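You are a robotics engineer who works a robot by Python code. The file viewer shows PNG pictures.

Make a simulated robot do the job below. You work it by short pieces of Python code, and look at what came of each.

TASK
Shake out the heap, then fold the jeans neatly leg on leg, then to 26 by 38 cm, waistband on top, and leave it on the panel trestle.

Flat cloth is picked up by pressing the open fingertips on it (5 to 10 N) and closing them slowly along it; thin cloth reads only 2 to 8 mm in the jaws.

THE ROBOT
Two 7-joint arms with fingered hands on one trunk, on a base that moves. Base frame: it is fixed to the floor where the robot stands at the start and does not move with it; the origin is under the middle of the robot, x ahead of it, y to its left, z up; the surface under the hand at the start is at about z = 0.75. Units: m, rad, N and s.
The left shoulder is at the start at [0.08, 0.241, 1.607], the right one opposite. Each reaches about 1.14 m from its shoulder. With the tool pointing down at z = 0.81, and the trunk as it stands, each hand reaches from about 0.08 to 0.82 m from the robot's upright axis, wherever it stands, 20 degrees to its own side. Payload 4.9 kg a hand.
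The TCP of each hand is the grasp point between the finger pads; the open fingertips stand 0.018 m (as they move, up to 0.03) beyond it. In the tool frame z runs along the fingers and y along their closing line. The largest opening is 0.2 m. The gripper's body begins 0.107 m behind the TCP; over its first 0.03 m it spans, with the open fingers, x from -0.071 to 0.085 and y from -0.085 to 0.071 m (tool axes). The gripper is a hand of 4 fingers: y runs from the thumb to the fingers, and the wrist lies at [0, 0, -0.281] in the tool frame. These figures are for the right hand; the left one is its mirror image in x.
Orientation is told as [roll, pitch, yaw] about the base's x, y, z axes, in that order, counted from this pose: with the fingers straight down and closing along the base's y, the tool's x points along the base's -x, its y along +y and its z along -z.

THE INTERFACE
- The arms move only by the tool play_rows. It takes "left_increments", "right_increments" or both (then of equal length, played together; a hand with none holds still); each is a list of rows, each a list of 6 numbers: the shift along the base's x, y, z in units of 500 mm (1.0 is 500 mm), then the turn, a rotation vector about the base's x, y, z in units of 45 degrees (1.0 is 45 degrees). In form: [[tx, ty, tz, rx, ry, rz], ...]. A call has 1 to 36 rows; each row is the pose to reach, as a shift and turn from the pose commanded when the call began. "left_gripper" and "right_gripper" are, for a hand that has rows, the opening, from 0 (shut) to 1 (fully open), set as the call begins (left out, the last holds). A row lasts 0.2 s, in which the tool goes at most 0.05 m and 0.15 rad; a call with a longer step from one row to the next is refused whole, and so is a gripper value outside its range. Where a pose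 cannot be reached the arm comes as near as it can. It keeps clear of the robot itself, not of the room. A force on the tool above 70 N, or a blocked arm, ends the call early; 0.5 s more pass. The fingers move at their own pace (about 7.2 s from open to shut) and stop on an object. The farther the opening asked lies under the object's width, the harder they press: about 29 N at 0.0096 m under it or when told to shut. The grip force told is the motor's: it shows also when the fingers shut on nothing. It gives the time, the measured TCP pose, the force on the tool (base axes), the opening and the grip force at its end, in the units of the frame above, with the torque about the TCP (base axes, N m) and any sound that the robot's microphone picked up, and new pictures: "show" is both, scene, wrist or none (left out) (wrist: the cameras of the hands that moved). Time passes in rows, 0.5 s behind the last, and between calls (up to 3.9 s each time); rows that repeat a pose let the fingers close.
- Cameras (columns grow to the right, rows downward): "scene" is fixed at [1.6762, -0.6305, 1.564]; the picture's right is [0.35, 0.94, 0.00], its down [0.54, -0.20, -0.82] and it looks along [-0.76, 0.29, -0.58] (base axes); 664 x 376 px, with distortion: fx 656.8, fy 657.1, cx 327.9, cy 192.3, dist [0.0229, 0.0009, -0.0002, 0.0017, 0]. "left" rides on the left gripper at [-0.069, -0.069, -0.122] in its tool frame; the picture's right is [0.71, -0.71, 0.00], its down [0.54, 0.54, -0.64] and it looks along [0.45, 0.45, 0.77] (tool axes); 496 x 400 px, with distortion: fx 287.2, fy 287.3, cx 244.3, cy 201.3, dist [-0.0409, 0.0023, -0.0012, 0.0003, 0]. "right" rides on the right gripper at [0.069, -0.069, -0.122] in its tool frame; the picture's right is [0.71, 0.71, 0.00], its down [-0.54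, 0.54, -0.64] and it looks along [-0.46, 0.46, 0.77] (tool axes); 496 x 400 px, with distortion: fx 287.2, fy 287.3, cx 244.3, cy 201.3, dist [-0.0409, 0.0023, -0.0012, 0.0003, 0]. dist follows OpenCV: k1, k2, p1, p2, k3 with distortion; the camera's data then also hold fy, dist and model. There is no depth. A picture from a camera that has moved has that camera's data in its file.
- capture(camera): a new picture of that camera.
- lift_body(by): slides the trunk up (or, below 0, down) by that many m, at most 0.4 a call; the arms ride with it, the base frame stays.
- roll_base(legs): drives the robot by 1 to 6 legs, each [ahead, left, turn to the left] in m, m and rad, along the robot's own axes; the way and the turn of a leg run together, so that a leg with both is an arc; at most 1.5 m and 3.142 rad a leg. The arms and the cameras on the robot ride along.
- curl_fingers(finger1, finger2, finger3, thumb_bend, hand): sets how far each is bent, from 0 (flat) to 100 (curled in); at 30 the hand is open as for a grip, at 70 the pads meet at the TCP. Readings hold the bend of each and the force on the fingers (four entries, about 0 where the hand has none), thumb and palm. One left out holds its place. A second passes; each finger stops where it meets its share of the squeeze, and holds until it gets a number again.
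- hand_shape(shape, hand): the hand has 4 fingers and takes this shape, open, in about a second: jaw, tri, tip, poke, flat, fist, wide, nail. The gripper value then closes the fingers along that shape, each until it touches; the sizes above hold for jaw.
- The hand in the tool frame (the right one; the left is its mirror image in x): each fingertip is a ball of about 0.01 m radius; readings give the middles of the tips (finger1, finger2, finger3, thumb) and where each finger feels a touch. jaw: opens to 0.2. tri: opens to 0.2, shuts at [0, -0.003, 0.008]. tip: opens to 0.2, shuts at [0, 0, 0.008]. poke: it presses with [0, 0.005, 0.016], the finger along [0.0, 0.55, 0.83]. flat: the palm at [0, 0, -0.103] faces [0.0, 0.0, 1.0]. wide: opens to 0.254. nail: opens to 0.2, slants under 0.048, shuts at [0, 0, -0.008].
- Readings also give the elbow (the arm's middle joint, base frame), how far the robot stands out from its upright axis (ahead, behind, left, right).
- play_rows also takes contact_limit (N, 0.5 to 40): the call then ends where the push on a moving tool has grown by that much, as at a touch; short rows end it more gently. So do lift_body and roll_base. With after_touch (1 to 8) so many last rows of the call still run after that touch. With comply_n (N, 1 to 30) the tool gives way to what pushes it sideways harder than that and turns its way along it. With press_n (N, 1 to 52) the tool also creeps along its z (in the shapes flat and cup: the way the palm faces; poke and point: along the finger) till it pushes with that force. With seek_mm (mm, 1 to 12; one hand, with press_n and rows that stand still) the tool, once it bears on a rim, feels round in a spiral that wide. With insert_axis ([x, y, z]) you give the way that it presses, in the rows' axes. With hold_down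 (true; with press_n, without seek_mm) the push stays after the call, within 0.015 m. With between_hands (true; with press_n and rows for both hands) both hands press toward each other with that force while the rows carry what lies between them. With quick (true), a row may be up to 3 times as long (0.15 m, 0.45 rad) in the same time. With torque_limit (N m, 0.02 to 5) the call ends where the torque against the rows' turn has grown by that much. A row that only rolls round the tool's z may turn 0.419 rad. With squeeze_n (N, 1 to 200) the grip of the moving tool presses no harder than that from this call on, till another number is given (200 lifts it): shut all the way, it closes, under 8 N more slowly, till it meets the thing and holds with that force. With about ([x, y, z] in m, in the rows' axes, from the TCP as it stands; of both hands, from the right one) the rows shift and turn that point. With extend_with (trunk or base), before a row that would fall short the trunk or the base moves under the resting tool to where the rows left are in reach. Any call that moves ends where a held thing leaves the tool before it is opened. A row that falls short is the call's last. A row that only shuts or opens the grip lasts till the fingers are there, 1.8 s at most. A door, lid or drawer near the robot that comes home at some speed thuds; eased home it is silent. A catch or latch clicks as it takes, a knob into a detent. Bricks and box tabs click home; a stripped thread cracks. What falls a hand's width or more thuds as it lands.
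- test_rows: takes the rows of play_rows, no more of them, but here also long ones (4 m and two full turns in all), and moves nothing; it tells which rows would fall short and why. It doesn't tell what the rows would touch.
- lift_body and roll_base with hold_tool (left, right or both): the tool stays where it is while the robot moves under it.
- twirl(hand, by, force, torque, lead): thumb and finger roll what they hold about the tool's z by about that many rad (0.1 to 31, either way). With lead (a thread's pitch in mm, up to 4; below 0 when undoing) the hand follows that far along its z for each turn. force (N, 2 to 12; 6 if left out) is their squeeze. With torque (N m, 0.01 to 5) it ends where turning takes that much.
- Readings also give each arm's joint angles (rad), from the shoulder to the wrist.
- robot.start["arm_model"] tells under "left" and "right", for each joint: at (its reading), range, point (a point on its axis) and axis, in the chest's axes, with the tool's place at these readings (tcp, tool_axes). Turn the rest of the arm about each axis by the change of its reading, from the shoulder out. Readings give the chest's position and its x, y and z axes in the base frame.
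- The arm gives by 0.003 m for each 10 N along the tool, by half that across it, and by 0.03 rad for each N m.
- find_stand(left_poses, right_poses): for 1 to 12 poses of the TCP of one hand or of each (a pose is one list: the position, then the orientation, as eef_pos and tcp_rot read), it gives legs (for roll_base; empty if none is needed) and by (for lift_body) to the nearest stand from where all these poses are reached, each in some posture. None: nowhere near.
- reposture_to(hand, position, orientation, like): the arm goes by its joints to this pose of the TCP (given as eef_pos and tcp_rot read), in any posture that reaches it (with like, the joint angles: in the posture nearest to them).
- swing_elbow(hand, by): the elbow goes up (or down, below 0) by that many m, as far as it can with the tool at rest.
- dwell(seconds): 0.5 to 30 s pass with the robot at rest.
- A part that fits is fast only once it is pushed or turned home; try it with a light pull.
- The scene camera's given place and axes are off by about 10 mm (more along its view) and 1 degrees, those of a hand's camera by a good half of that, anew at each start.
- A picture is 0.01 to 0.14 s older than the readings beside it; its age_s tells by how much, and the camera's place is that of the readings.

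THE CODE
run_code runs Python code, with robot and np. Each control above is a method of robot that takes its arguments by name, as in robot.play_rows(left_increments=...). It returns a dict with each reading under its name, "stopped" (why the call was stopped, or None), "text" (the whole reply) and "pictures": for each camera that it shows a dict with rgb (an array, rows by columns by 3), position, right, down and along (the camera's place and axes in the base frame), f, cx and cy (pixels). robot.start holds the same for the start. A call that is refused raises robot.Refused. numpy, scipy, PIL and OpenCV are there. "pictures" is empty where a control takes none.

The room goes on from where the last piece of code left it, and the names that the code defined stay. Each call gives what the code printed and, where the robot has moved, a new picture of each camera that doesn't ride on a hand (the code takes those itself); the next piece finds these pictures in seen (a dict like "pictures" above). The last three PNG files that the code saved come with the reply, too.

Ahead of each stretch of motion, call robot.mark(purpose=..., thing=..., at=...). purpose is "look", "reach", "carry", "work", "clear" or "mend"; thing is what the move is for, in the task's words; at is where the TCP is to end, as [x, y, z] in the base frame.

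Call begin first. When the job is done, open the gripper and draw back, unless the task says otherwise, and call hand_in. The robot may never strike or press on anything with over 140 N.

Request:
begin()

```text
The code runs in /workdir/runs/start0.
t: 0.0
left_eef_pos: [0.585, 0.0551, 1.0304]
left_tcp_rot: [0.002, 0.002, 0.0]
left_contact_force: [0.0, 0.0, 0.0]
left_torque: [0.0, 0.0, 0.0]
left_gripper_width: 0.1998
left_gripper_force: 0.0
left_shape: jaw
left_bend: [30.0, 30.0, 30.0, 30.0]
left_finger forces: [0.1, 0.0, 0.1, 0.1, 0.0, 0.0]
left_fingertips: [[-0.11, -0.0004, 0.0081], [0.0004, 0.1097, 0.008], [0.1101, 0.0001, 0.0084], [0.0, -0.1101, 0.0074]]
left_joint angles: [-1.368, 0.766, 1.576, 1.768, -0.773, -1.709, 1.227]
left_elbow: [0.183, -0.054, 1.285]
right_eef_pos: [0.5082, -0.4483, 0.9862]
right_tcp_rot: [0.0, 0.002, 0.0]
right_contact_force: [0.0, 0.0, 0.0]
right_torque: [0.0, 0.0, 0.0]
right_gripper_width: 0.1998
right_gripper_force: 0.0
right_shape: jaw
right_bend: [30.0, 30.0, 30.0, 30.0]
right_finger forces: [0.1, 0.0, 0.1, 0.1, 0.1, 0.0]
right_fingertips: [[0.1091, -0.0004, 0.0083], [0.0001, 0.1088, 0.0081], [-0.1092, 0.0006, 0.0072], [-0.001, -0.1104, 0.008]]
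right_joint angles: [1.665, 0.651, -1.738, 1.864, 0.644, -1.703, -1.356]
right_elbow: [0.095, -0.509, 1.247]
trunk travel left (down, up): [-0.625, 0.215]
robot x, y, heading: [0.0019, 0.0032, 0.002]
stands out: [0.71, 0.3, 0.34, 0.6]
chest position: [0.0047, -0.0041, 1.6073]
chest axes: [[1.0, 0.0, -0.0029], [0.0, 1.0, 0.0025], [0.0029, -0.0025, 1.0]]
at 0 s; pictures: scene
```

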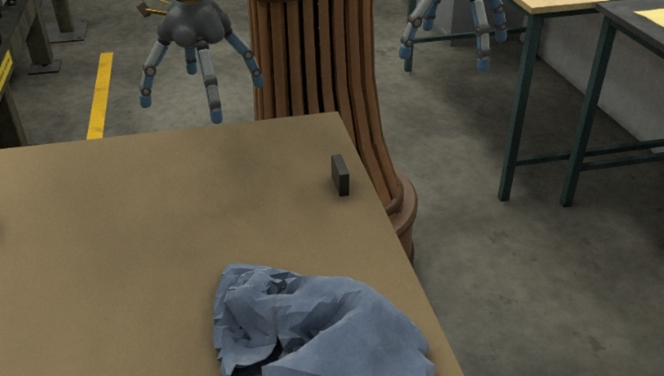

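```python
from PIL import Image
import cv2, json
print(robot.start.keys())
pics={}
for c in ['scene','left','right']:
    r=robot.capture(camera=c)
    p=r['pictures'][c]
    pics[c]=p
    print(c,{k:v for k,v in p.items() if k!='rgb'})
    im=Image.fromarray(p['rgb']); im=im.resize((im.width*2,im.height*2),Image.LANCZOS); im.save(f'{c}.png')
print(robot.start['arm_model'])
print(robot.start['text'])
```

```text
dict_keys(['stopped', 'text', 't', 'left_eef_pos', 'left_tcp_rot', 'left_contact_force', 'left_torque', 'left_gripper_width', 'left_gripper_force', 'left_shape', 'left_bend', 'left_finger forces', 'left_fingertips', 'left_joint angles', 'left_elbow', 'right_eef_pos', 'right_tcp_rot', 'right_contact_force', 'right_torque', 'right_gripper_width', 'right_gripper_force', 'right_shape', 'right_bend', 'right_finger forces', 'right_fingertips', 'right_joint angles', 'right_elbow', 'trunk travel left (down, up)', 'robot x, y, heading', 'stands out', 'chest position', 'chest axes', 'pictures', 'arm_model'])
scene {'position': array([ 1.6762, -0.6305,  1.564 ]), 'right': array([0.3538, 0.9353, 0.    ]), 'down': array([ 0.5391, -0.204 , -0.8171]), 'along': array([-0.7643,  0.2891, -0.5764]), 'f': 656.8, 'cx': 327.9, 'cy': 192.3, 'fy': 657.1, 'dist': array([ 0.0229,  0.0009, -0.0002,  0.0017,  0.    ]), 'model': 'radial', 'age_s': 0.072}
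left {'position': array([ 0.6545, -0.0139,  1.1526]), 'right': array([-0.7076, -0.7066,  0.001 ]), 'down': array([-0.5393,  0.5409,  0.6455]), 'along': array([-0.4566,  0.4562, -0.7638]), 'f': 287.2, 'cx': 244.3, 'cy': 201.3, 'fy': 287.3, 'dist': array([-0.0409,  0.0023, -0.0012,  0.0003,  0.    ]), 'model': 'radial', 'age_s': 0.044}
right {'position': array([ 0.4395, -0.5172,  1.1079]), 'right': array([-0.7064,  0.7078,  0.0025]), 'down': array([0.544 , 0.5407, 0.6417]), 'along': array([ 0.4529,  0.4547, -0.767 ]), 'f': 287.2, 'cx': 244.3, 'cy': 201.3, 'fy': 287.3, 'dist': array([-0.0409,  0.0023, -0.0012,  0.0003,  0.    ]), 'model': 'radial', 'age_s': 0.017}
{'left': {'at': [-1.36764, 0.7655, 1.57533, 1.76854, -0.77336, -1.7085, 1.22732], 'range': [[-1.8675, 1.8675], [-1.15192, 2.16421], [-2.56563, 2.56563], [0.03491, 2.56563], [-2.86234, 2.86234], [-2.00713, 2.00713], [-3.00197, 3.00197]], 'point': [[0.075, 0.2453, 0.1101], [0.0753, 0.245, -0.0002], [0.0943, 0.1537, -0.0967], [0.1793, -0.0508, -0.3218], [0.3161, -0.0326, -0.3324], [0.5776, 0.0613, -0.293], [0.578, 0.0611, -0.363]], 'axis': [[-0.0029, 0.0025, 1.0], [-0.9794, -0.2018, -0.0024], [-0.1419, 0.6805, 0.7189], [0.1479, -0.7035, 0.6952], [-0.9318, -0.3347, -0.1404], [0.3373, -0.9414, 0.005], [-0.0047, 0.0036, 1.0]], 'slides': [False, False, False, False, False, False, False], 'tcp': [0.579, 0.0603, -0.5737], 'tool_axes': [[-1.0, -0.0006, -0.0047], [-0.0006, 1.0, -0.0036], [0.0047, -0.0036, -1.0]]}, 'right': {'at': [1.66592, 0.65048, -1.73852, 1.86384, 0.6442, -1.70292, -1.35682], 'range': [[-1.8675, 1.8675], [-1.15192, 2.16421], [-2.56563, 2.56563], [0.03491, 2.56563], [-2.86234, 2.86234], [-2.00713, 2.00713], [-3.00197, 3.00197]], 'point': [[0.0749, -0.2366, 0.1113], [0.0753, -0.2369, 0.001], [0.0679, -0.318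, -0.1056], [0.0918, -0.5058, -0.3583], [0.2293, -0.5014, -0.3731], [0.5011, -0.4421, -0.3351], [0.5014, -0.4424, -0.4051]], 'axis': [[0.0029, -0.0025, -1.0], [-0.9955, 0.095, -0.0032], [-0.0552, -0.6049, -0.7944], [0.0899, -0.7954, 0.5994], [0.968, 0.2114, 0.1354], [0.2126, -0.9771, 0.0054], [0.0048, -0.0045, -1.0]], 'slides': [False, False, False, False, False, False, False], 'tcp': [0.5024, -0.4433, -0.6158], 'tool_axes': [[-1.0, -0.0003, -0.0048], [-0.0002, 1.0, -0.0045], [0.0048, -0.0045, -1.0]]}}
t: 0.0
left_eef_pos: [0.585, 0.0551, 1.0304]
left_tcp_rot: [0.002, 0.002, 0.0]
left_contact_force: [0.0, 0.0, 0.0]
left_torque: [0.0, 0.0, 0.0]
left_gripper_width: 0.1998
left_gripper_force: 0.0
left_shape: jaw
left_bend: [30.0, 30.0, 30.0, 30.0]
left_finger forces: [0.1, 0.0, 0.1, 0.1, 0.0, 0.0]
left_fingertips: [[-0.11, -0.0004, 0.0081], [0.0004, 0.1097, 0.008], [0.1101, 0.0001, 0.0084], [0.0, -0.1101, 0.0074]]
left_joint angles: [-1.368, 0.766, 1.576, 1.768, -0.773, -1.709, 1.227]
left_elbow: [0.183, -0.054, 1.285]
right_eef_pos: [0.5082, -0.4483, 0.9862]
right_tcp_rot: [0.0, 0.002, 0.0]
right_contact_force: [0.0, 0.0, 0.0]
right_torque: [0.0, 0.0, 0.0]
right_gripper_width: 0.1998
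right_gripper_force: 0.0
right_shape: jaw
right_bend: [30.0, 30.0, 30.0, 30.0]
right_finger forces: [0.1, 0.0, 0.1, 0.1, 0.1, 0.0]
right_fingertips: [[0.1091, -0.0004, 0.0083], [0.0001, 0.1088, 0.0081], [-0.1092, 0.0006, 0.0072], [-0.001, -0.1104, 0.008]]
right_joint angles: [1.665, 0.651, -1.738, 1.864, 0.644, -1.703, -1.356]
right_elbow: [0.095, -0.509, 1.247]
trunk travel left (down, up): [-0.625, 0.215]
robot x, y, heading: [0.0019, 0.0032, 0.002]
stands out: [0.71, 0.3, 0.34, 0.6]
chest position: [0.0047, -0.0041, 1.6073]
chest axes: [[1.0, 0.0, -0.0029], [0.0, 1.0, 0.0025], [0.0029, -0.0025, 1.0]]
at 0 s; pictures: scene.png, left.png, right.png
```

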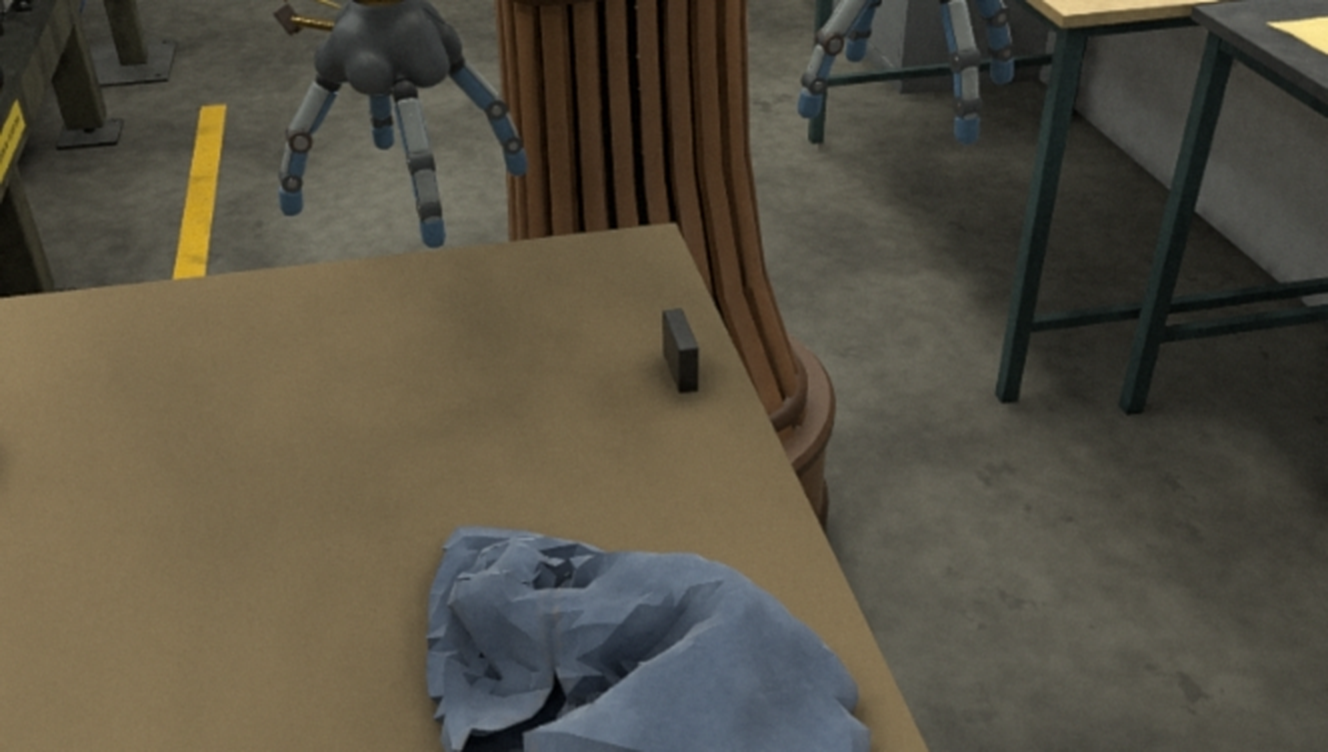

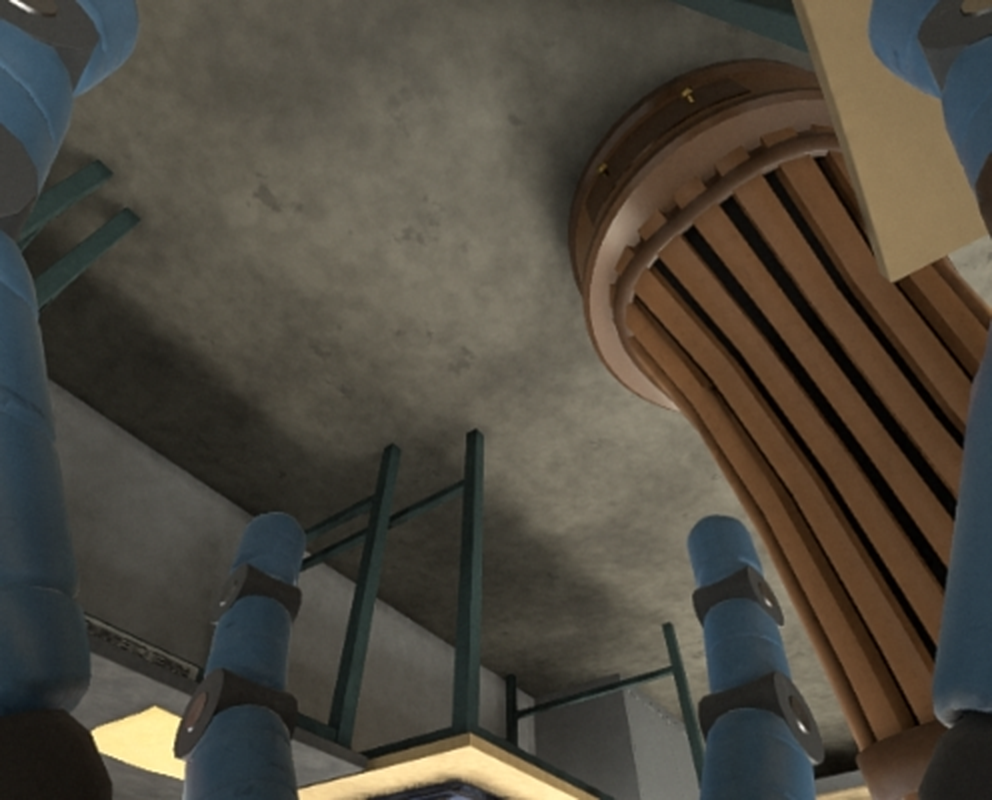

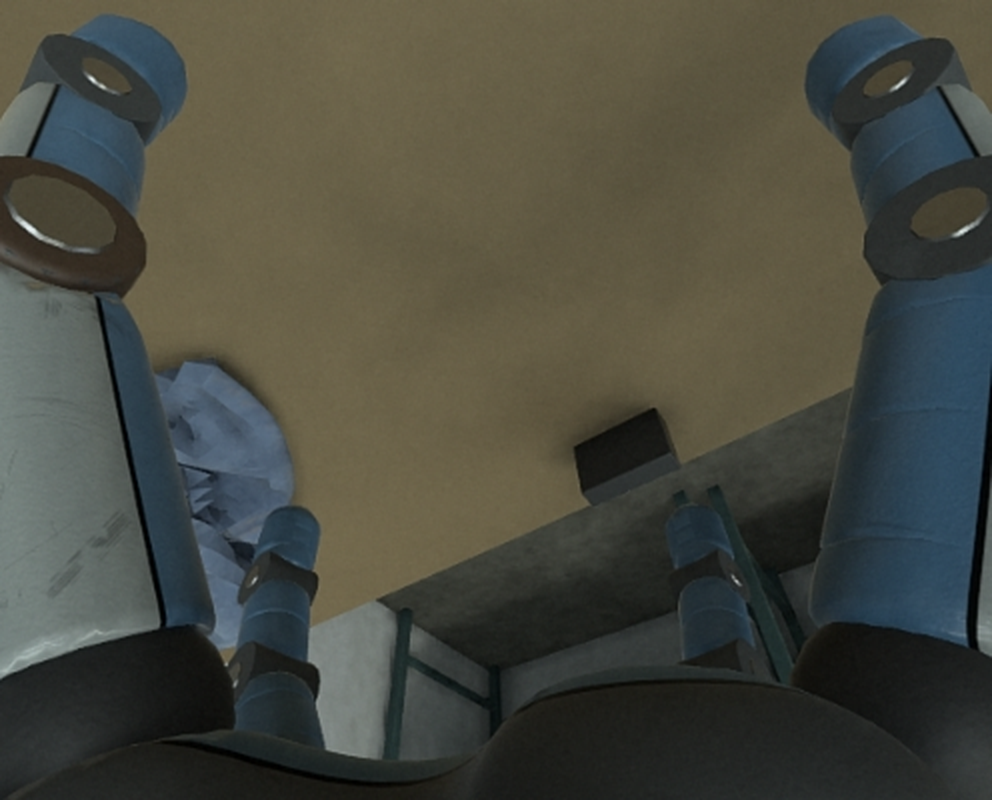

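```python
def K(p): return np.array([[p['f'],0,p['cx']],[0,p.get('fy',p['f']),p['cy']],[0,0,1.]])
def Rm(p): return np.array([p['right'],p['down'],p['along']])
def ray(p,u,v):
    q=cv2.undistortPoints(np.array([[[u,v]]],float),K(p),np.array(p['dist'],float))[0,0]
    return Rm(p).T@np.array([q[0],q[1],1.])
def bp(p,u,v,z=0.75):
    d=ray(p,u,v); o=np.array(p['position']); return o+d*(z-o[2])/d[2]
def proj(p,P):
    P=np.atleast_2d(np.array(P,float)); c=(P-np.array(p['position']))@Rm(p).T
    x=c[:,0]/c[:,2]; y=c[:,1]/c[:,2]; k1,k2,p1,p2,k3=p['dist']; r2=x*x+y*y
    s=1+k1*r2+k2*r2**2+k3*r2**3
    xd=x*s+2*p1*x*y+p2*(r2+2*x*x); yd=y*s+p1*(r2+2*y*y)+2*p2*x*y
    uv=np.stack([p['f']*xd+p['cx'],p.get('fy',p['f'])*yd+p['cy']],1)
    uv[(c[:,2]<=0.01)|(r2>2.5)]=-1e4
    return uv
def ortho(p,z=0.75,xr=(0.0,1.6),yr=(-1.6,0.4),res=0.002,grid=True):
    xs=np.arange(xr[1],xr[0],-res); ys=np.arange(yr[1],yr[0],-res)
    X,Y=np.meshgrid(xs,ys,indexing='ij')
    uv=proj(p,np.stack([X.ravel(),Y.ravel(),np.full(X.size,z)],1)).reshape(X.shape+(2,)).astype(np.float32)
    im=cv2.remap(p['rgb'],uv[...,0],uv[...,1],cv2.INTER_CUBIC)
    if grid:
        im=im.copy()
        for x in np.arange(np.ceil(xr[0]*10)/10,xr[1]+1e-6,0.1):
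            r=int(round((xr[1]-x)/res)); 
            if 0<=r<im.shape[0]:
                im[r,::3]=(255,255,0); cv2.putText(im,f'{x:.1f}',(2,r-2),0,0.4,(255,255,255),1)
        for y in np.arange(np.ceil(yr[0]*10)/10,yr[1]+1e-6,0.1):
            c=int(round((yr[1]-y)/res))
            if 0<=c<im.shape[1]:
                im[::3,c]=(255,255,0); cv2.putText(im,f'{y:.1f}',(c+2,12),0,0.4,(255,255,255),1)
    return im
S=pics['scene']
for n,(u,v) in dict(corner=(338,112),edgeL=(0,149),edgeR=(464,376),block0=(344,196),block1=(332,178),heap1=(228,264),heap2=(345,277),heap3=(430,350),heap4=(215,340),botL=(0,376),botR=(664,376)).items():
    print(n,bp(S,u,v).round(3))
Image.fromarray(ortho(S)).save('o_scene.png')
Image.fromarray(ortho(pics['right'])).save('o_right.png')
Image.fromarray(ortho(pics['left'])).save('o_left.png')
```

```text
corner [ 0.268 -0.07   0.75 ]
edgeL [ 0.157 -0.884  0.75 ]
edgeR [ 1.128 -0.2    0.75 ]
block0 [ 0.622 -0.195  0.75 ]
block1 [ 0.549 -0.194  0.75 ]
heap1 [ 0.748 -0.478  0.75 ]
heap2 [ 0.857 -0.288  0.75 ]
heap3 [ 1.064 -0.224  0.75 ]
heap4 [ 0.922 -0.542  0.75 ]
botL [ 0.876 -0.866  0.75 ]
botR [1.234 0.086 0.75 ]
at 0 s; pictures: o_scene.png, o_right.png, o_left.png
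```

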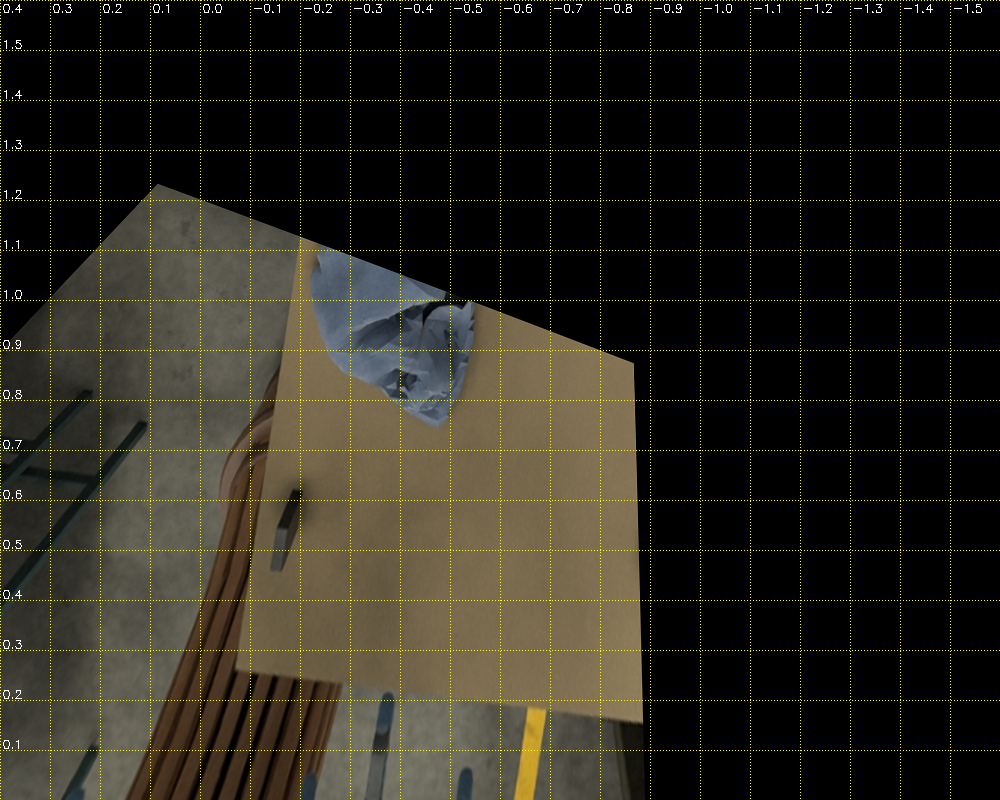

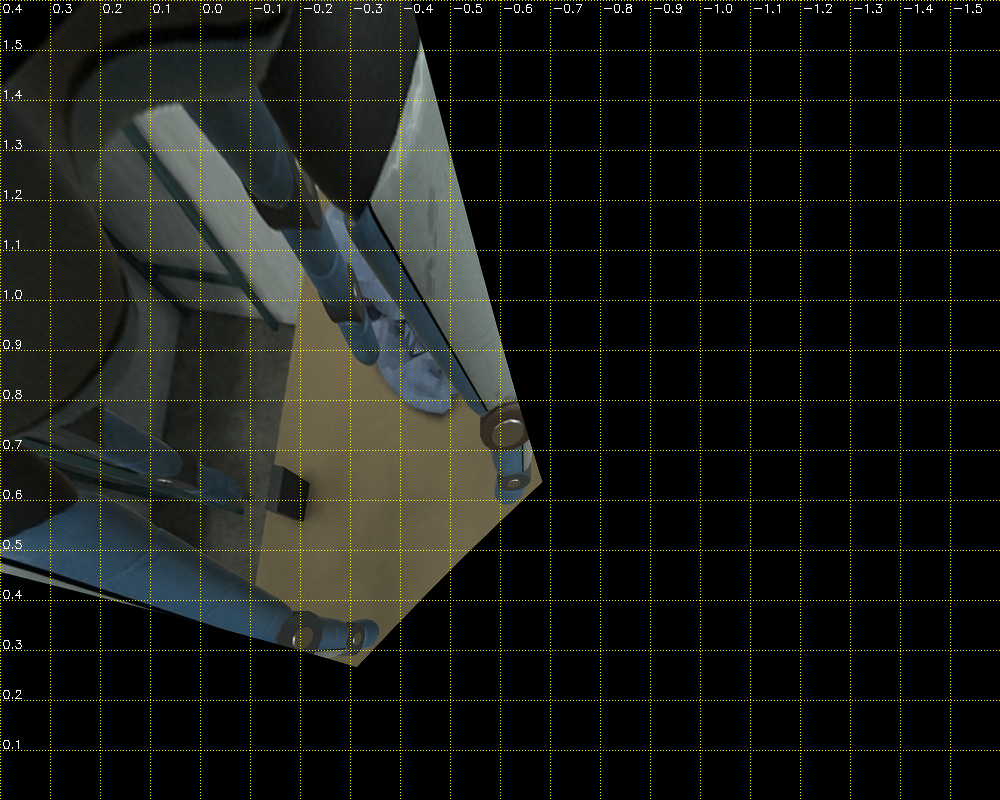

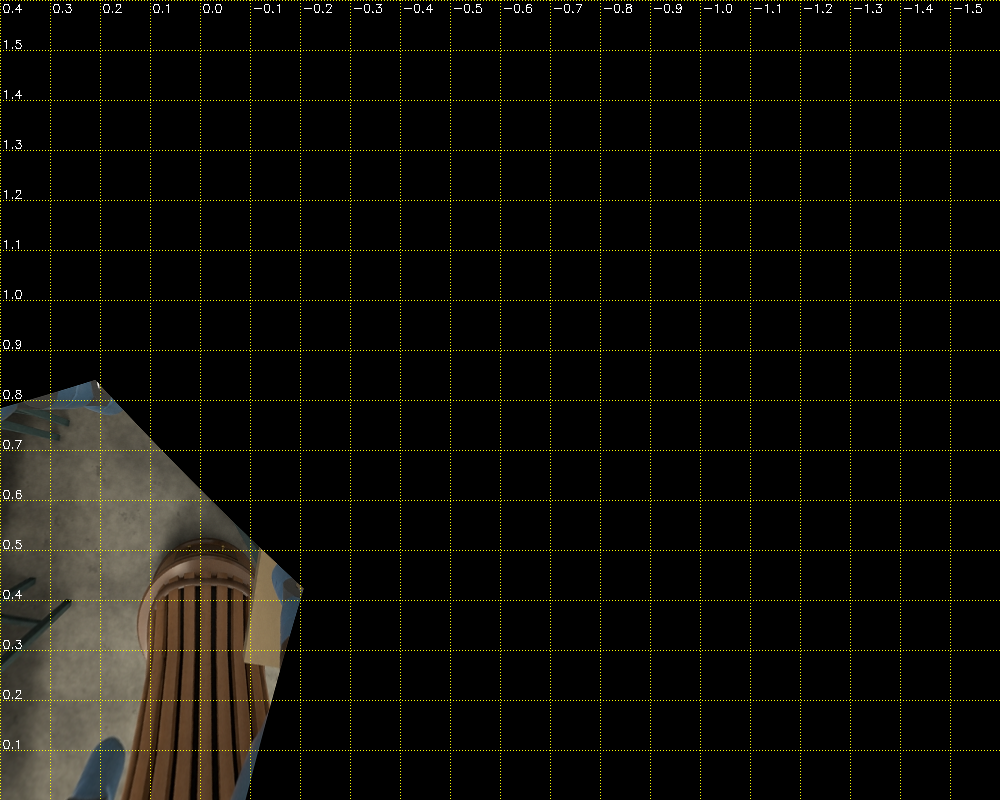

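```python
from scipy.spatial.transform import Rotation as Rot, Slerp
from scipy.interpolate import PchipInterpolator
R0=Rot.from_matrix(np.diag([-1.,1.,-1.]))
def rpy(r): return Rot.from_euler('xyz',r)
last=dict(robot.start)
cmd={h:(np.array(last[h+'_eef_pos']),rpy(last[h+'_tcp_rot'])) for h in ('left','right')}
def sync(r,hands=('left','right')):
    for h in hands: cmd[h]=(np.array(r[h+'_eef_pos']),rpy(r[h+'_tcp_rot']))
def brief(r,extra=()):
    print('t',r['t'],'stopped',r['stopped'],'base',r.get('robot x, y, heading'),'trunk',r.get('trunk travel left (down, up)'))
    for h in ('left','right'):
        print(' ',h,r[h+'_eef_pos'],r[h+'_tcp_rot'],'F',r[h+'_contact_force'],'w',r[h+'_gripper_width'],'gf',r[h+'_gripper_force'],'ff',r[h+'_finger forces'],*[r[h+'_'+e] for e in extra])
    known=('t:','left_','right_','trunk travel','robot x','stands out','chest ')
    for l in r['text'].split('\n'):
        if not l.startswith(known): print('  >',l)
def torows(h,poses):
    p0,r0=cmd[h]
    return [list(np.r_[(np.array(p)-p0)/0.5,(r*r0.inv()).as_rotvec()/(np.pi/4)]) for p,r in poses]
def path(h,way,n=None,step=0.04,rstep=0.12,ease=True):
    """way: list of (pos,Rot); smooth path from the commanded pose"""
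    P=[cmd[h][0]]+[np.array(w[0],float) for w in way]; Rs=[cmd[h][1]]+[w[1] for w in way]
    seg=[max(np.linalg.norm(P[i+1]-P[i])/step,(Rs[i+1]*Rs[i].inv()).magnitude()/rstep,1e-3) for i in range(len(way))]
    s=np.r_[0,np.cumsum(seg)]
    f=PchipInterpolator(s,np.array(P)) if len(way)>1 else (lambda t:P[0]+np.outer(t/s[-1],P[1]-P[0]))
    sl=Slerp(s,Rot.concatenate(Rs))
    ss=np.linspace(0,s[-1],600); pp=f(ss); rr=sl(ss)
    d=np.maximum(np.linalg.norm(np.diff(pp,axis=0),axis=1)/step,(rr[1:]*rr[:-1].inv()).magnitude()/rstep)+1e-9
    c=np.r_[0,np.cumsum(d)]
    if n is None: n=int(np.ceil(c[-1]+(1 if ease else 0)))
    n=max(n,1)
    if ease and n>=4:
        w=np.ones(n); w[0]=w[-1]=0.5
    else: w=np.ones(n)
    u=np.cumsum(w)/w.sum()*c[-1]
    t=np.clip(np.interp(u,c,ss),0,s[-1])
    return list(zip(f(t),sl(t)))
def paths(L=None,R=None,**k):
    out={}
    w={'left':L,'right':R}
    n=k.pop('n',None) or max(len(path(h,w[h],**k)) for h in w if w[h])
    return {h:path(h,w[h],n=n,**k) for h in w if w[h]}
def test(pp):
    r=robot.test_rows(**{h+'_increments':torows(h,pp[h]) for h in pp}); print(r['text'] if isinstance(r,dict) else r)
def play(pp,lg=None,rg=None,quiet=False,**k):
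    global last
    n=len(next(iter(pp.values()))); i=0
    while i<n:
        m=n-i if n-i<=36 else (36 if n-i>=44 else (n-i)//2)
        a={h+'_increments':torows(h,pp[h][i:i+m]) for h in pp}
        if lg is not None and i==0: a['left_gripper']=lg
        if rg is not None and i==0: a['right_gripper']=rg
        r=robot.play_rows(**a,**k); last=r
        if r['stopped'] or 'press_n' in k or 'comply_n' in k: sync(r,pp.keys())
        else:
            for h in pp:
                cmd[h]=(np.array(pp[h][i+m-1][0]),pp[h][i+m-1][1])
                if np.linalg.norm(cmd[h][0]-r[h+'_eef_pos'])>0.01: print('OFF',h,cmd[h][0].round(3),r[h+'_eef_pos'])
        if r['stopped']: break
        i+=m
    if not quiet: brief(r)
    return r
hist=[]
def snap(c,save=True,scale=2,name=None,flip=None):
    p=robot.capture(camera=c)['pictures'][c]; pics[c]=p; hist.append((c,p))
    if save:
        im=Image.fromarray(p['rgb']); im=im.resize((im.width*scale,im.height*scale),Image.LANCZOS)
        im.save(name or f'{c}.png')
    return p
def Y(deg): return Rot.from_euler('z',deg,degrees=True)
for n,(u,v) in dict(leg1=(504,200),leg2=(566,205),leg3=(408,71),wall=(640,150),wall2=(540,57),yl=(106,53),yl2=(95,138),post=(44,68)).items(): print(n,bp(S,u,v,0).round(2))
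pp=paths(R=[([0.55,-0.52,1.40],Y(-70))]); test(pp); print(len(pp['right']))
```

```text
leg1 [-0.09  0.8   0.  ]
leg2 [0.02 1.01 0.  ]
leg3 [-1.34  0.99  0.  ]
wall [-0.21  1.59  0.  ]
wall2 [-1.23  1.78  0.  ]
yl [-2.19 -0.57  0.  ]
yl2 [-1.19 -0.71  0.  ]
post [-2.09 -0.91  0.  ]
every row is in reach
right fingertips at the last pose, as now bent (base frame): [[0.512, -0.417, 1.393], [0.651, -0.482, 1.393], [0.586, -0.621, 1.393], [0.446, -0.557, 1.393]]
12
at 0 s; pictures: scene
```

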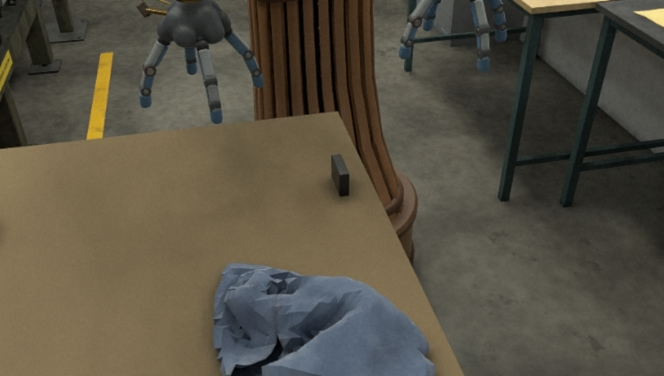

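```python
pp=paths(R=[([0.52,-0.55,1.40],Y(-75))],L=[([0.62,0.0,1.30],Y(-150))]); test(pp)
robot.mark(purpose='look',thing='the heap and the panel trestle',at=[0.52,-0.55,1.40])
r=play(pp)
snap('left');snap('right')
a=ortho(pics['right'],xr=(-0.2,2.4),yr=(-2.2,0.6),res=0.004); b=ortho(pics['left'],xr=(-0.2,2.4),yr=(-2.2,0.6),res=0.004)
Image.fromarray(np.hstack([b,a])).save('o.png')
```

```text
every row is in reach
left fingertips at the last pose, as now bent (base frame): [[0.524, -0.054, 1.293], [0.674, -0.094, 1.293], [0.714, 0.056, 1.293], [0.564, 0.096, 1.293]]
right fingertips at the last pose, as now bent (base frame): [[0.491, -0.444, 1.393], [0.624, -0.521, 1.393], [0.547, -0.654, 1.393], [0.413, -0.578, 1.393]]
t 5.9 stopped None base [0.0019, 0.0032, 0.002] trunk [-0.625, 0.215]
  left [0.6191, 0.0013, 1.3006] [-0.002, -0.002, -2.614] F [0.0, -0.9, -0.7] w 0.1998 gf 0.0 ff [0.0, 0.0, 0.0, 0.0, 0.1, 0.0]
  right [0.5187, -0.549, 1.4012] [-0.002, -0.002, -1.307] F [0.7, -0.5, 0.5] w 0.1998 gf 0.0 ff [0.0, 0.0, 0.0, 0.0, 0.0, 0.0]
  > left joints allow a turn about the tool's z of: [1.396, -4.538]
  > right joints allow a turn about the tool's z of: [2.793, -3.142]
at 6 s; pictures: scene, left.png, right.png, o.png
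```

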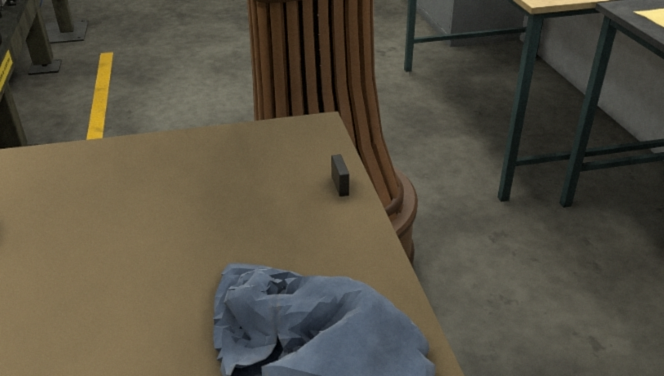

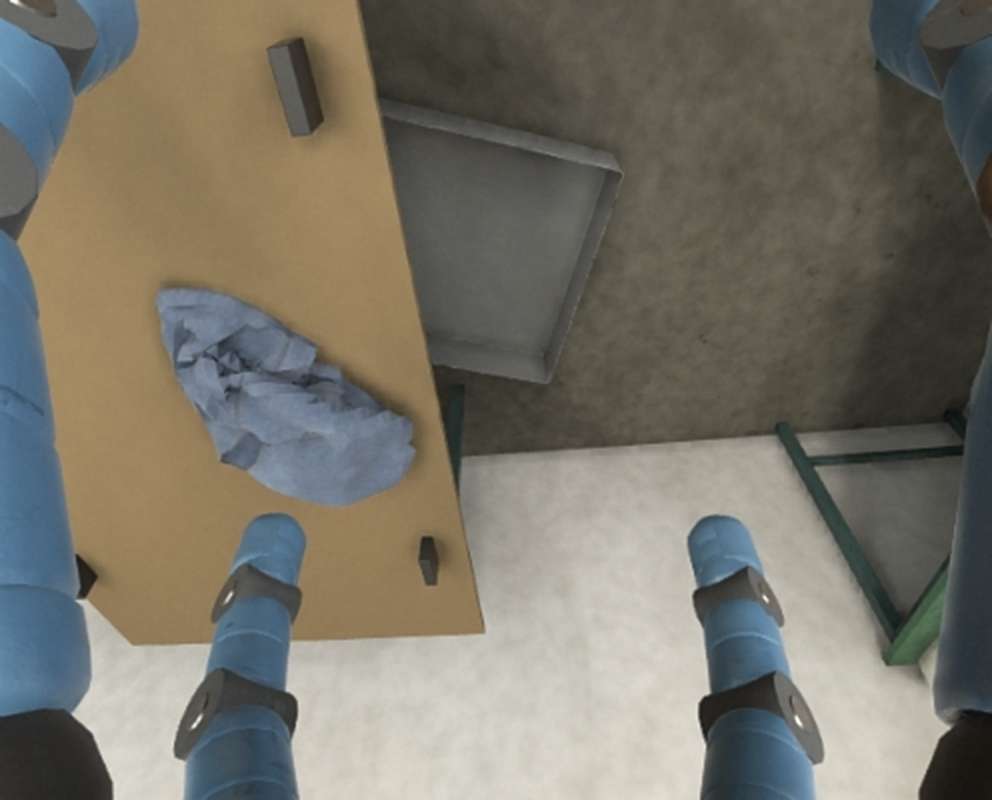

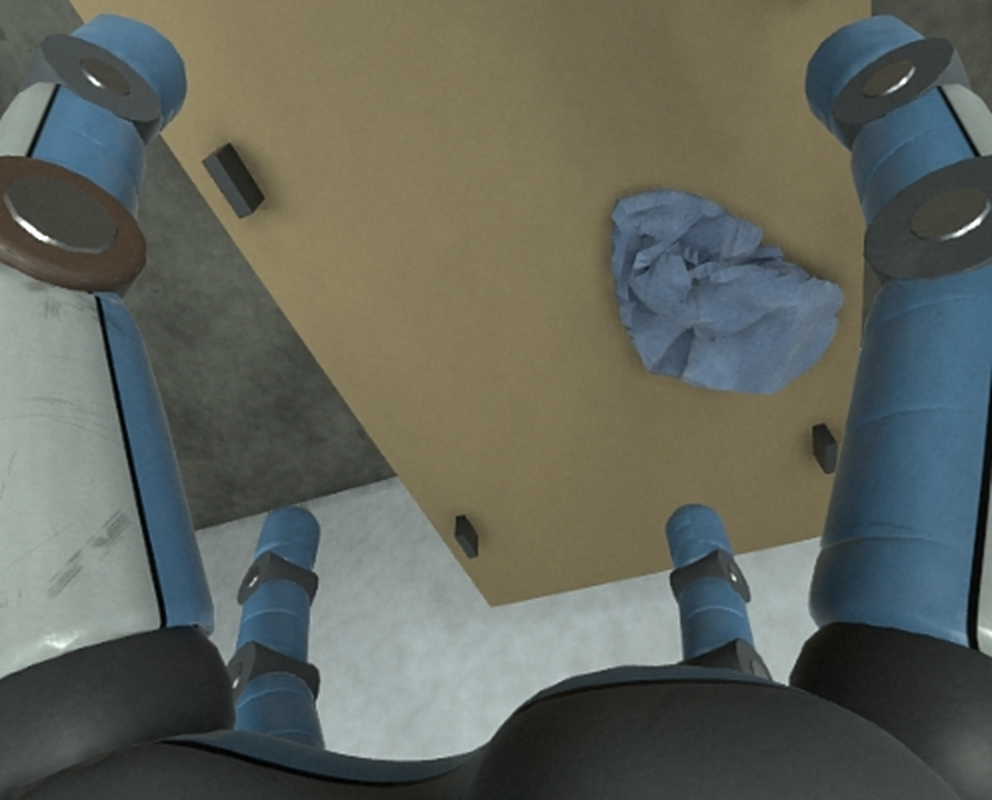

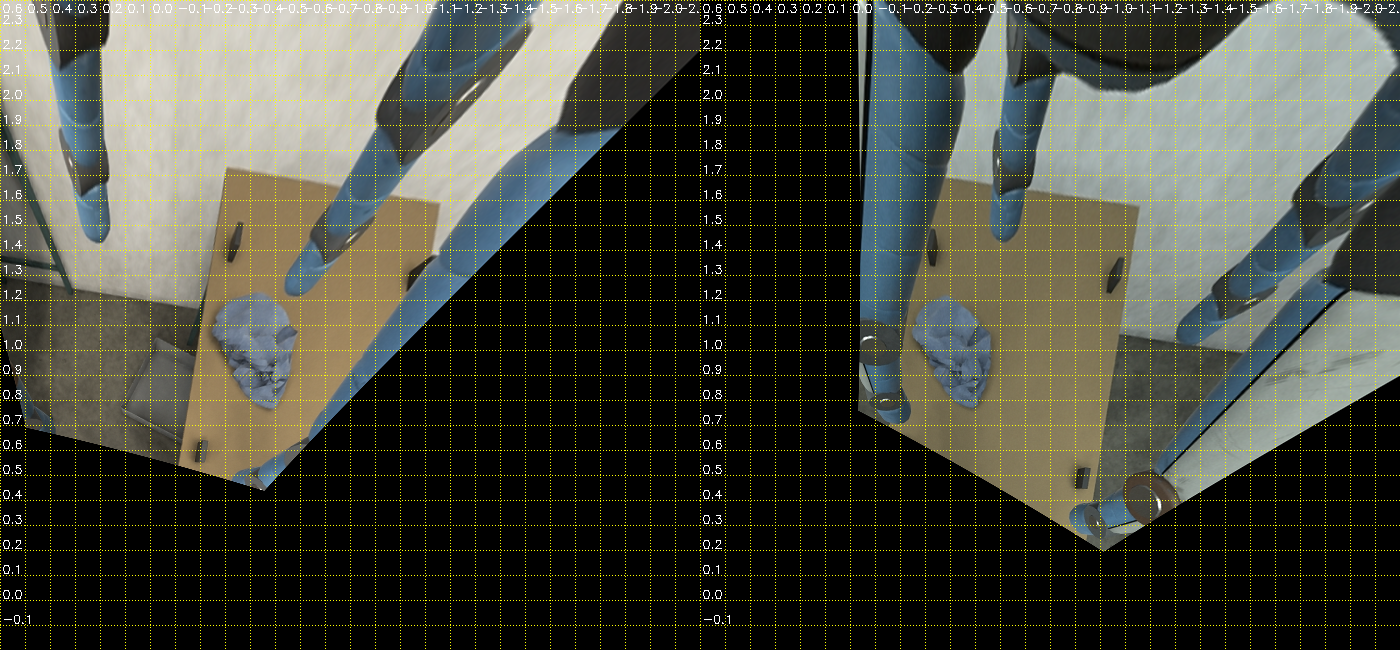

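```python
Lp,Rp=pics['left'],pics['right']
def tri(obs):
    A=np.zeros((3,3));b=np.zeros(3)
    for p,u,v in obs:
        d=ray(p,u,v); d/=np.linalg.norm(d); M=np.eye(3)-np.outer(d,d); A+=M; b+=M@np.array(p['position'])
    X=np.linalg.solve(A,b); return X,[ (proj(p,X)[0]-(u,v)).round(1) for p,u,v in obs]
for n,(u,v) in dict(tray1=(622,172),tray2=(550,383),tray3=(380,100),tray4=(432,362),wall1=(462,456),wall2=(780,433),leg=(782,425),leg2=(955,412),leg3=(878,66),tleg=(458,386)).items(): print(n,bp(Lp,u/2,v/2,0.0).round(2),bp(Lp,u/2,v/2,0.05).round(2))
for n,(u,v) in dict(wall3=(398,478),wall4=(197,530)).items(): print(n,bp(Rp,u/2,v/2,0.0).round(2))
print('far L',bp(Lp,485/2,632/2).round(3),'far R',bp(Lp,133/2,645/2).round(3),bp(Rp,492/2,606/2).round(3), tri([(Lp,133/2,645/2),(Rp,492/2,606/2)]))
print('right edge',bp(Rp,70/2,0).round(3),bp(Rp,398/2,478/2).round(3))
print('left edge',bp(Lp,360/2,0).round(3),bp(Lp,460/2,500/2).round(3))
for n,(p,u,v) in dict(b1=(Lp,306,85),b2=(Lp,428,552),b3=(Rp,240,178),b4=(Rp,466,530)).items(): print(n,bp(p,u/2,v/2).round(3))
def crop(p,box,s=6,name='c.png',rot=False,gamma=None):
    im=Image.fromarray(p['rgb']).crop(box); im=im.resize((im.width*s,im.height*s),Image.BICUBIC)
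    if gamma:
        a=np.asarray(im).astype(float); lo,hi=np.percentile(a,[0.5,99.5]); im=Image.fromarray((np.clip((a-lo)/(hi-lo),0,1)**gamma*255).astype(np.uint8))
    if rot: im=im.rotate(180)
    im.save(name)
crop(Lp,(65,130,220,265),7,'c1.png',gamma=1); crop(Rp,(295,85,435,205),7,'c2.png',gamma=1); crop(snap('scene',False),(200,250,450,376),5,'c3.png',gamma=1)
```

```text
tray1 [1.05 0.22 0.  ] [1.03 0.22 0.05]
tray2 [ 1.64 -0.07  0.  ] [ 1.6  -0.07  0.05]
tray3 [ 0.75 -0.29  0.  ] [ 0.74 -0.28  0.05]
tray4 [ 1.47 -0.4   0.  ] [ 1.44 -0.39  0.05]
wall1 [ 1.88 -0.43  0.  ] [ 1.83 -0.41  0.05]
wall2 [2.05 0.65 0.  ] [2.   0.62 0.05]
leg [2.02 0.65 0.  ] [1.97 0.63 0.05]
leg2 [2.11 1.22 0.  ] [2.06 1.18 0.05]
leg3 [0.96 0.8  0.  ] [0.94 0.78 0.05]
tleg [ 1.58 -0.35  0.  ] [ 1.54 -0.34  0.05]
wall3 [ 1.69 -1.64  0.  ]
wall4 [ 1.53 -2.6   0.  ]
far L [ 1.73  -0.303  0.75 ] far R [ 1.59  -1.157  0.75 ] [ 1.577 -1.151  0.75 ] (array([ 1.58646392, -1.15550234,  0.74786345]), [array([-0. , -0.8]), array([0.2, 0.7])])
right edge [ 0.24  -0.942  0.75 ] [ 1.073 -1.078  0.75 ]
left edge [ 0.541 -0.108  0.75 ] [ 1.271 -0.225  0.75 ]
b1 [ 0.596 -0.193  0.75 ]
b2 [ 1.403 -0.33   0.75 ]
b3 [ 0.49  -0.919  0.75 ]
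b4 [ 1.281 -1.047  0.75 ]
at 6 s; pictures: c1.png, c2.png, c3.png
```

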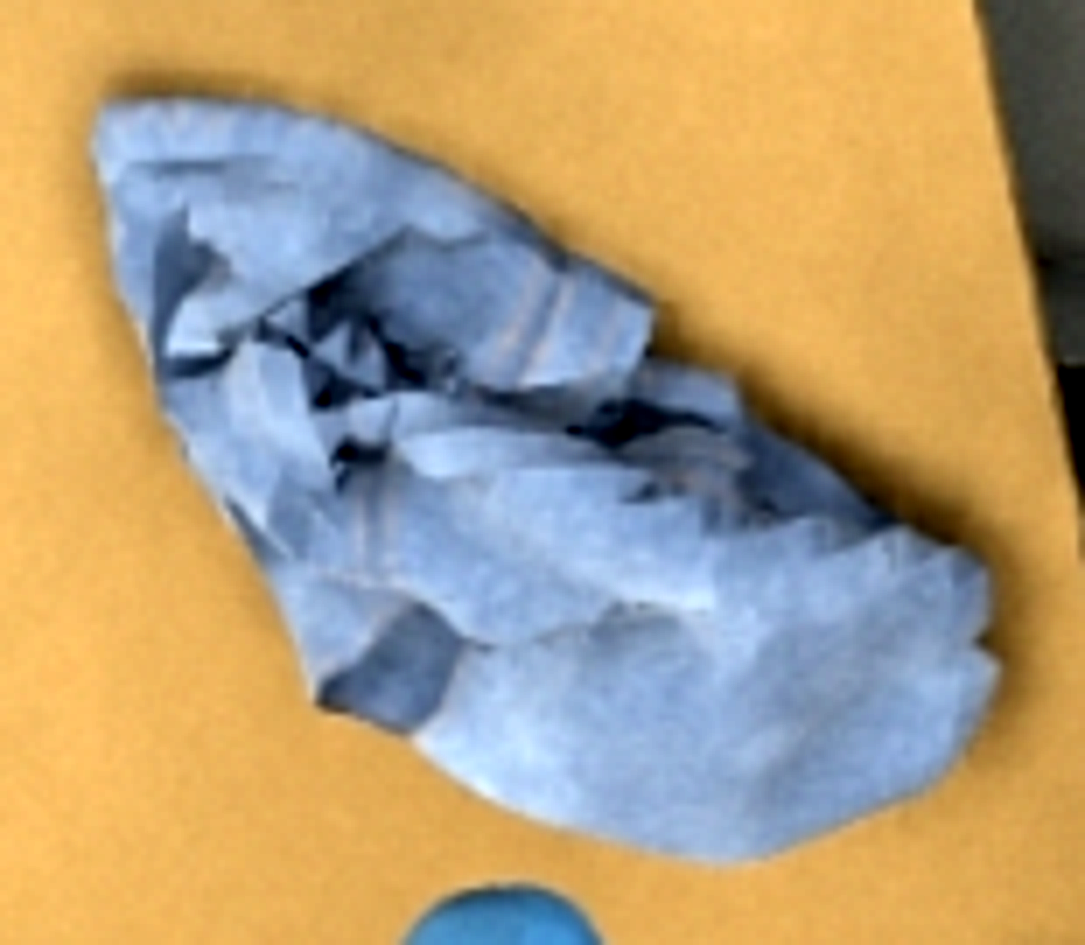

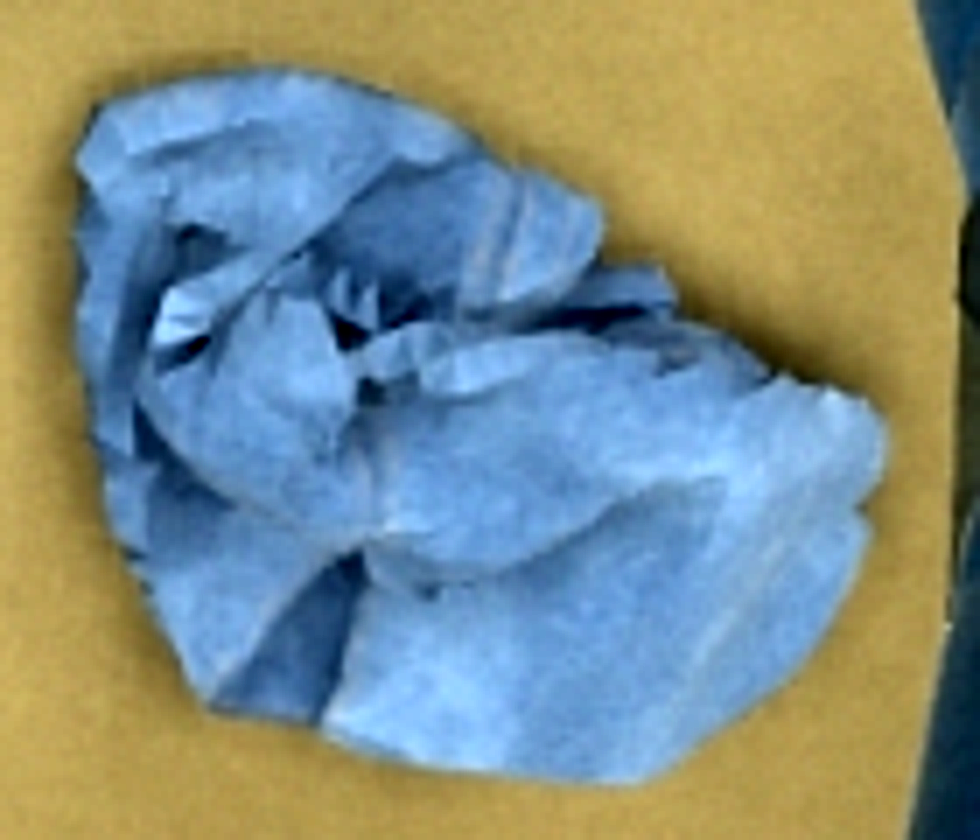

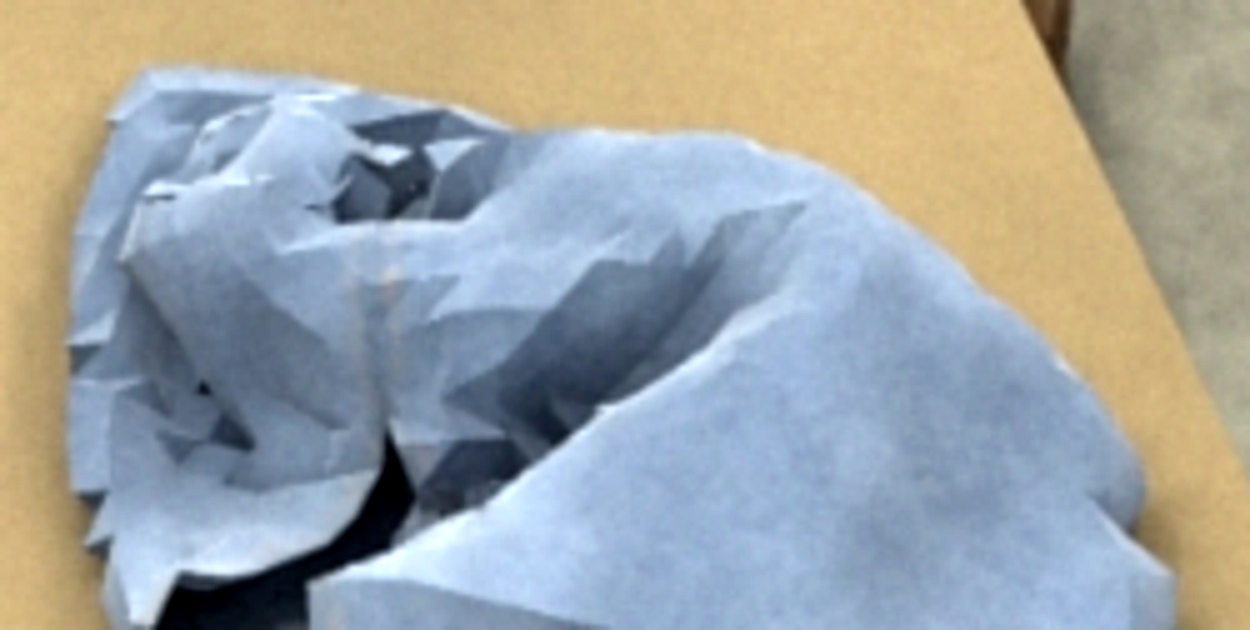

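```python
Lp0,Rp0=Lp,Rp
def c1(u,v): return (Lp0,65+u/7,130+v/7)
def c2(u,v): return (Rp0,295+u/7,85+v/7)
for n,o in dict(corner=[c1(652,305),c2(603,208)],flap=[c1(732,380),c2(665,270)],tip=[c1(315,695),c2(205,705)],far=[c1(1000,665),c2(868,518)]).items(): print(n,tri(o))
pp=paths(R=[([0.79,-0.39,1.03],Y(-35))]); test(pp)
robot.mark(purpose='reach',thing='the waistband of the jeans in the heap',at=[0.79,-0.39,1.03])
r=play(pp)
p=snap('right',scale=3)
```

```text
corner (array([ 0.90977388, -0.33023231,  0.74639821]), [array([0.1, 0.7]), array([-0.2, -0.6])])
flap (array([ 0.9514771 , -0.31385761,  0.7463822 ]), [array([0. , 0.2]), array([-0.1, -0.1])])
tip (array([ 1.04294892, -0.5556236 ,  0.78198565]), [array([-0. , -0.2]), array([0.1, 0.2])])
far (array([ 1.1261018 , -0.25790613,  0.74946627]), [array([-0.4, -1.8]), array([0.8, 1.7])])
every row is in reach
right fingertips at the last pose, as now bent (base frame): [[0.7, -0.327, 1.023], [0.851, -0.3, 1.023], [0.878, -0.452, 1.023], [0.726, -0.479, 1.023]]
t 9.1 stopped None base [0.0019, 0.0032, 0.002] trunk [-0.625, 0.215]
  left [0.6186, 0.0009, 1.3006] [-0.002, -0.002, -2.614] F [0.2, -1.2, -1.1] w 0.1998 gf 0.0 ff [0.0, 0.0, 0.0, 0.0, 0.0, 0.1]
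  right [0.7887, -0.3885, 1.0307] [-0.005, 0.0, -0.613] F [0.1, 0.1, 0.8] w 0.1998 gf 0.0 ff [0.0, 0.0, 0.0, 0.0, 0.1, 0.1]
  > right joints allow a turn about the tool's z of: [3.665, -2.443]
at 9 s; pictures: scene, right.png
```

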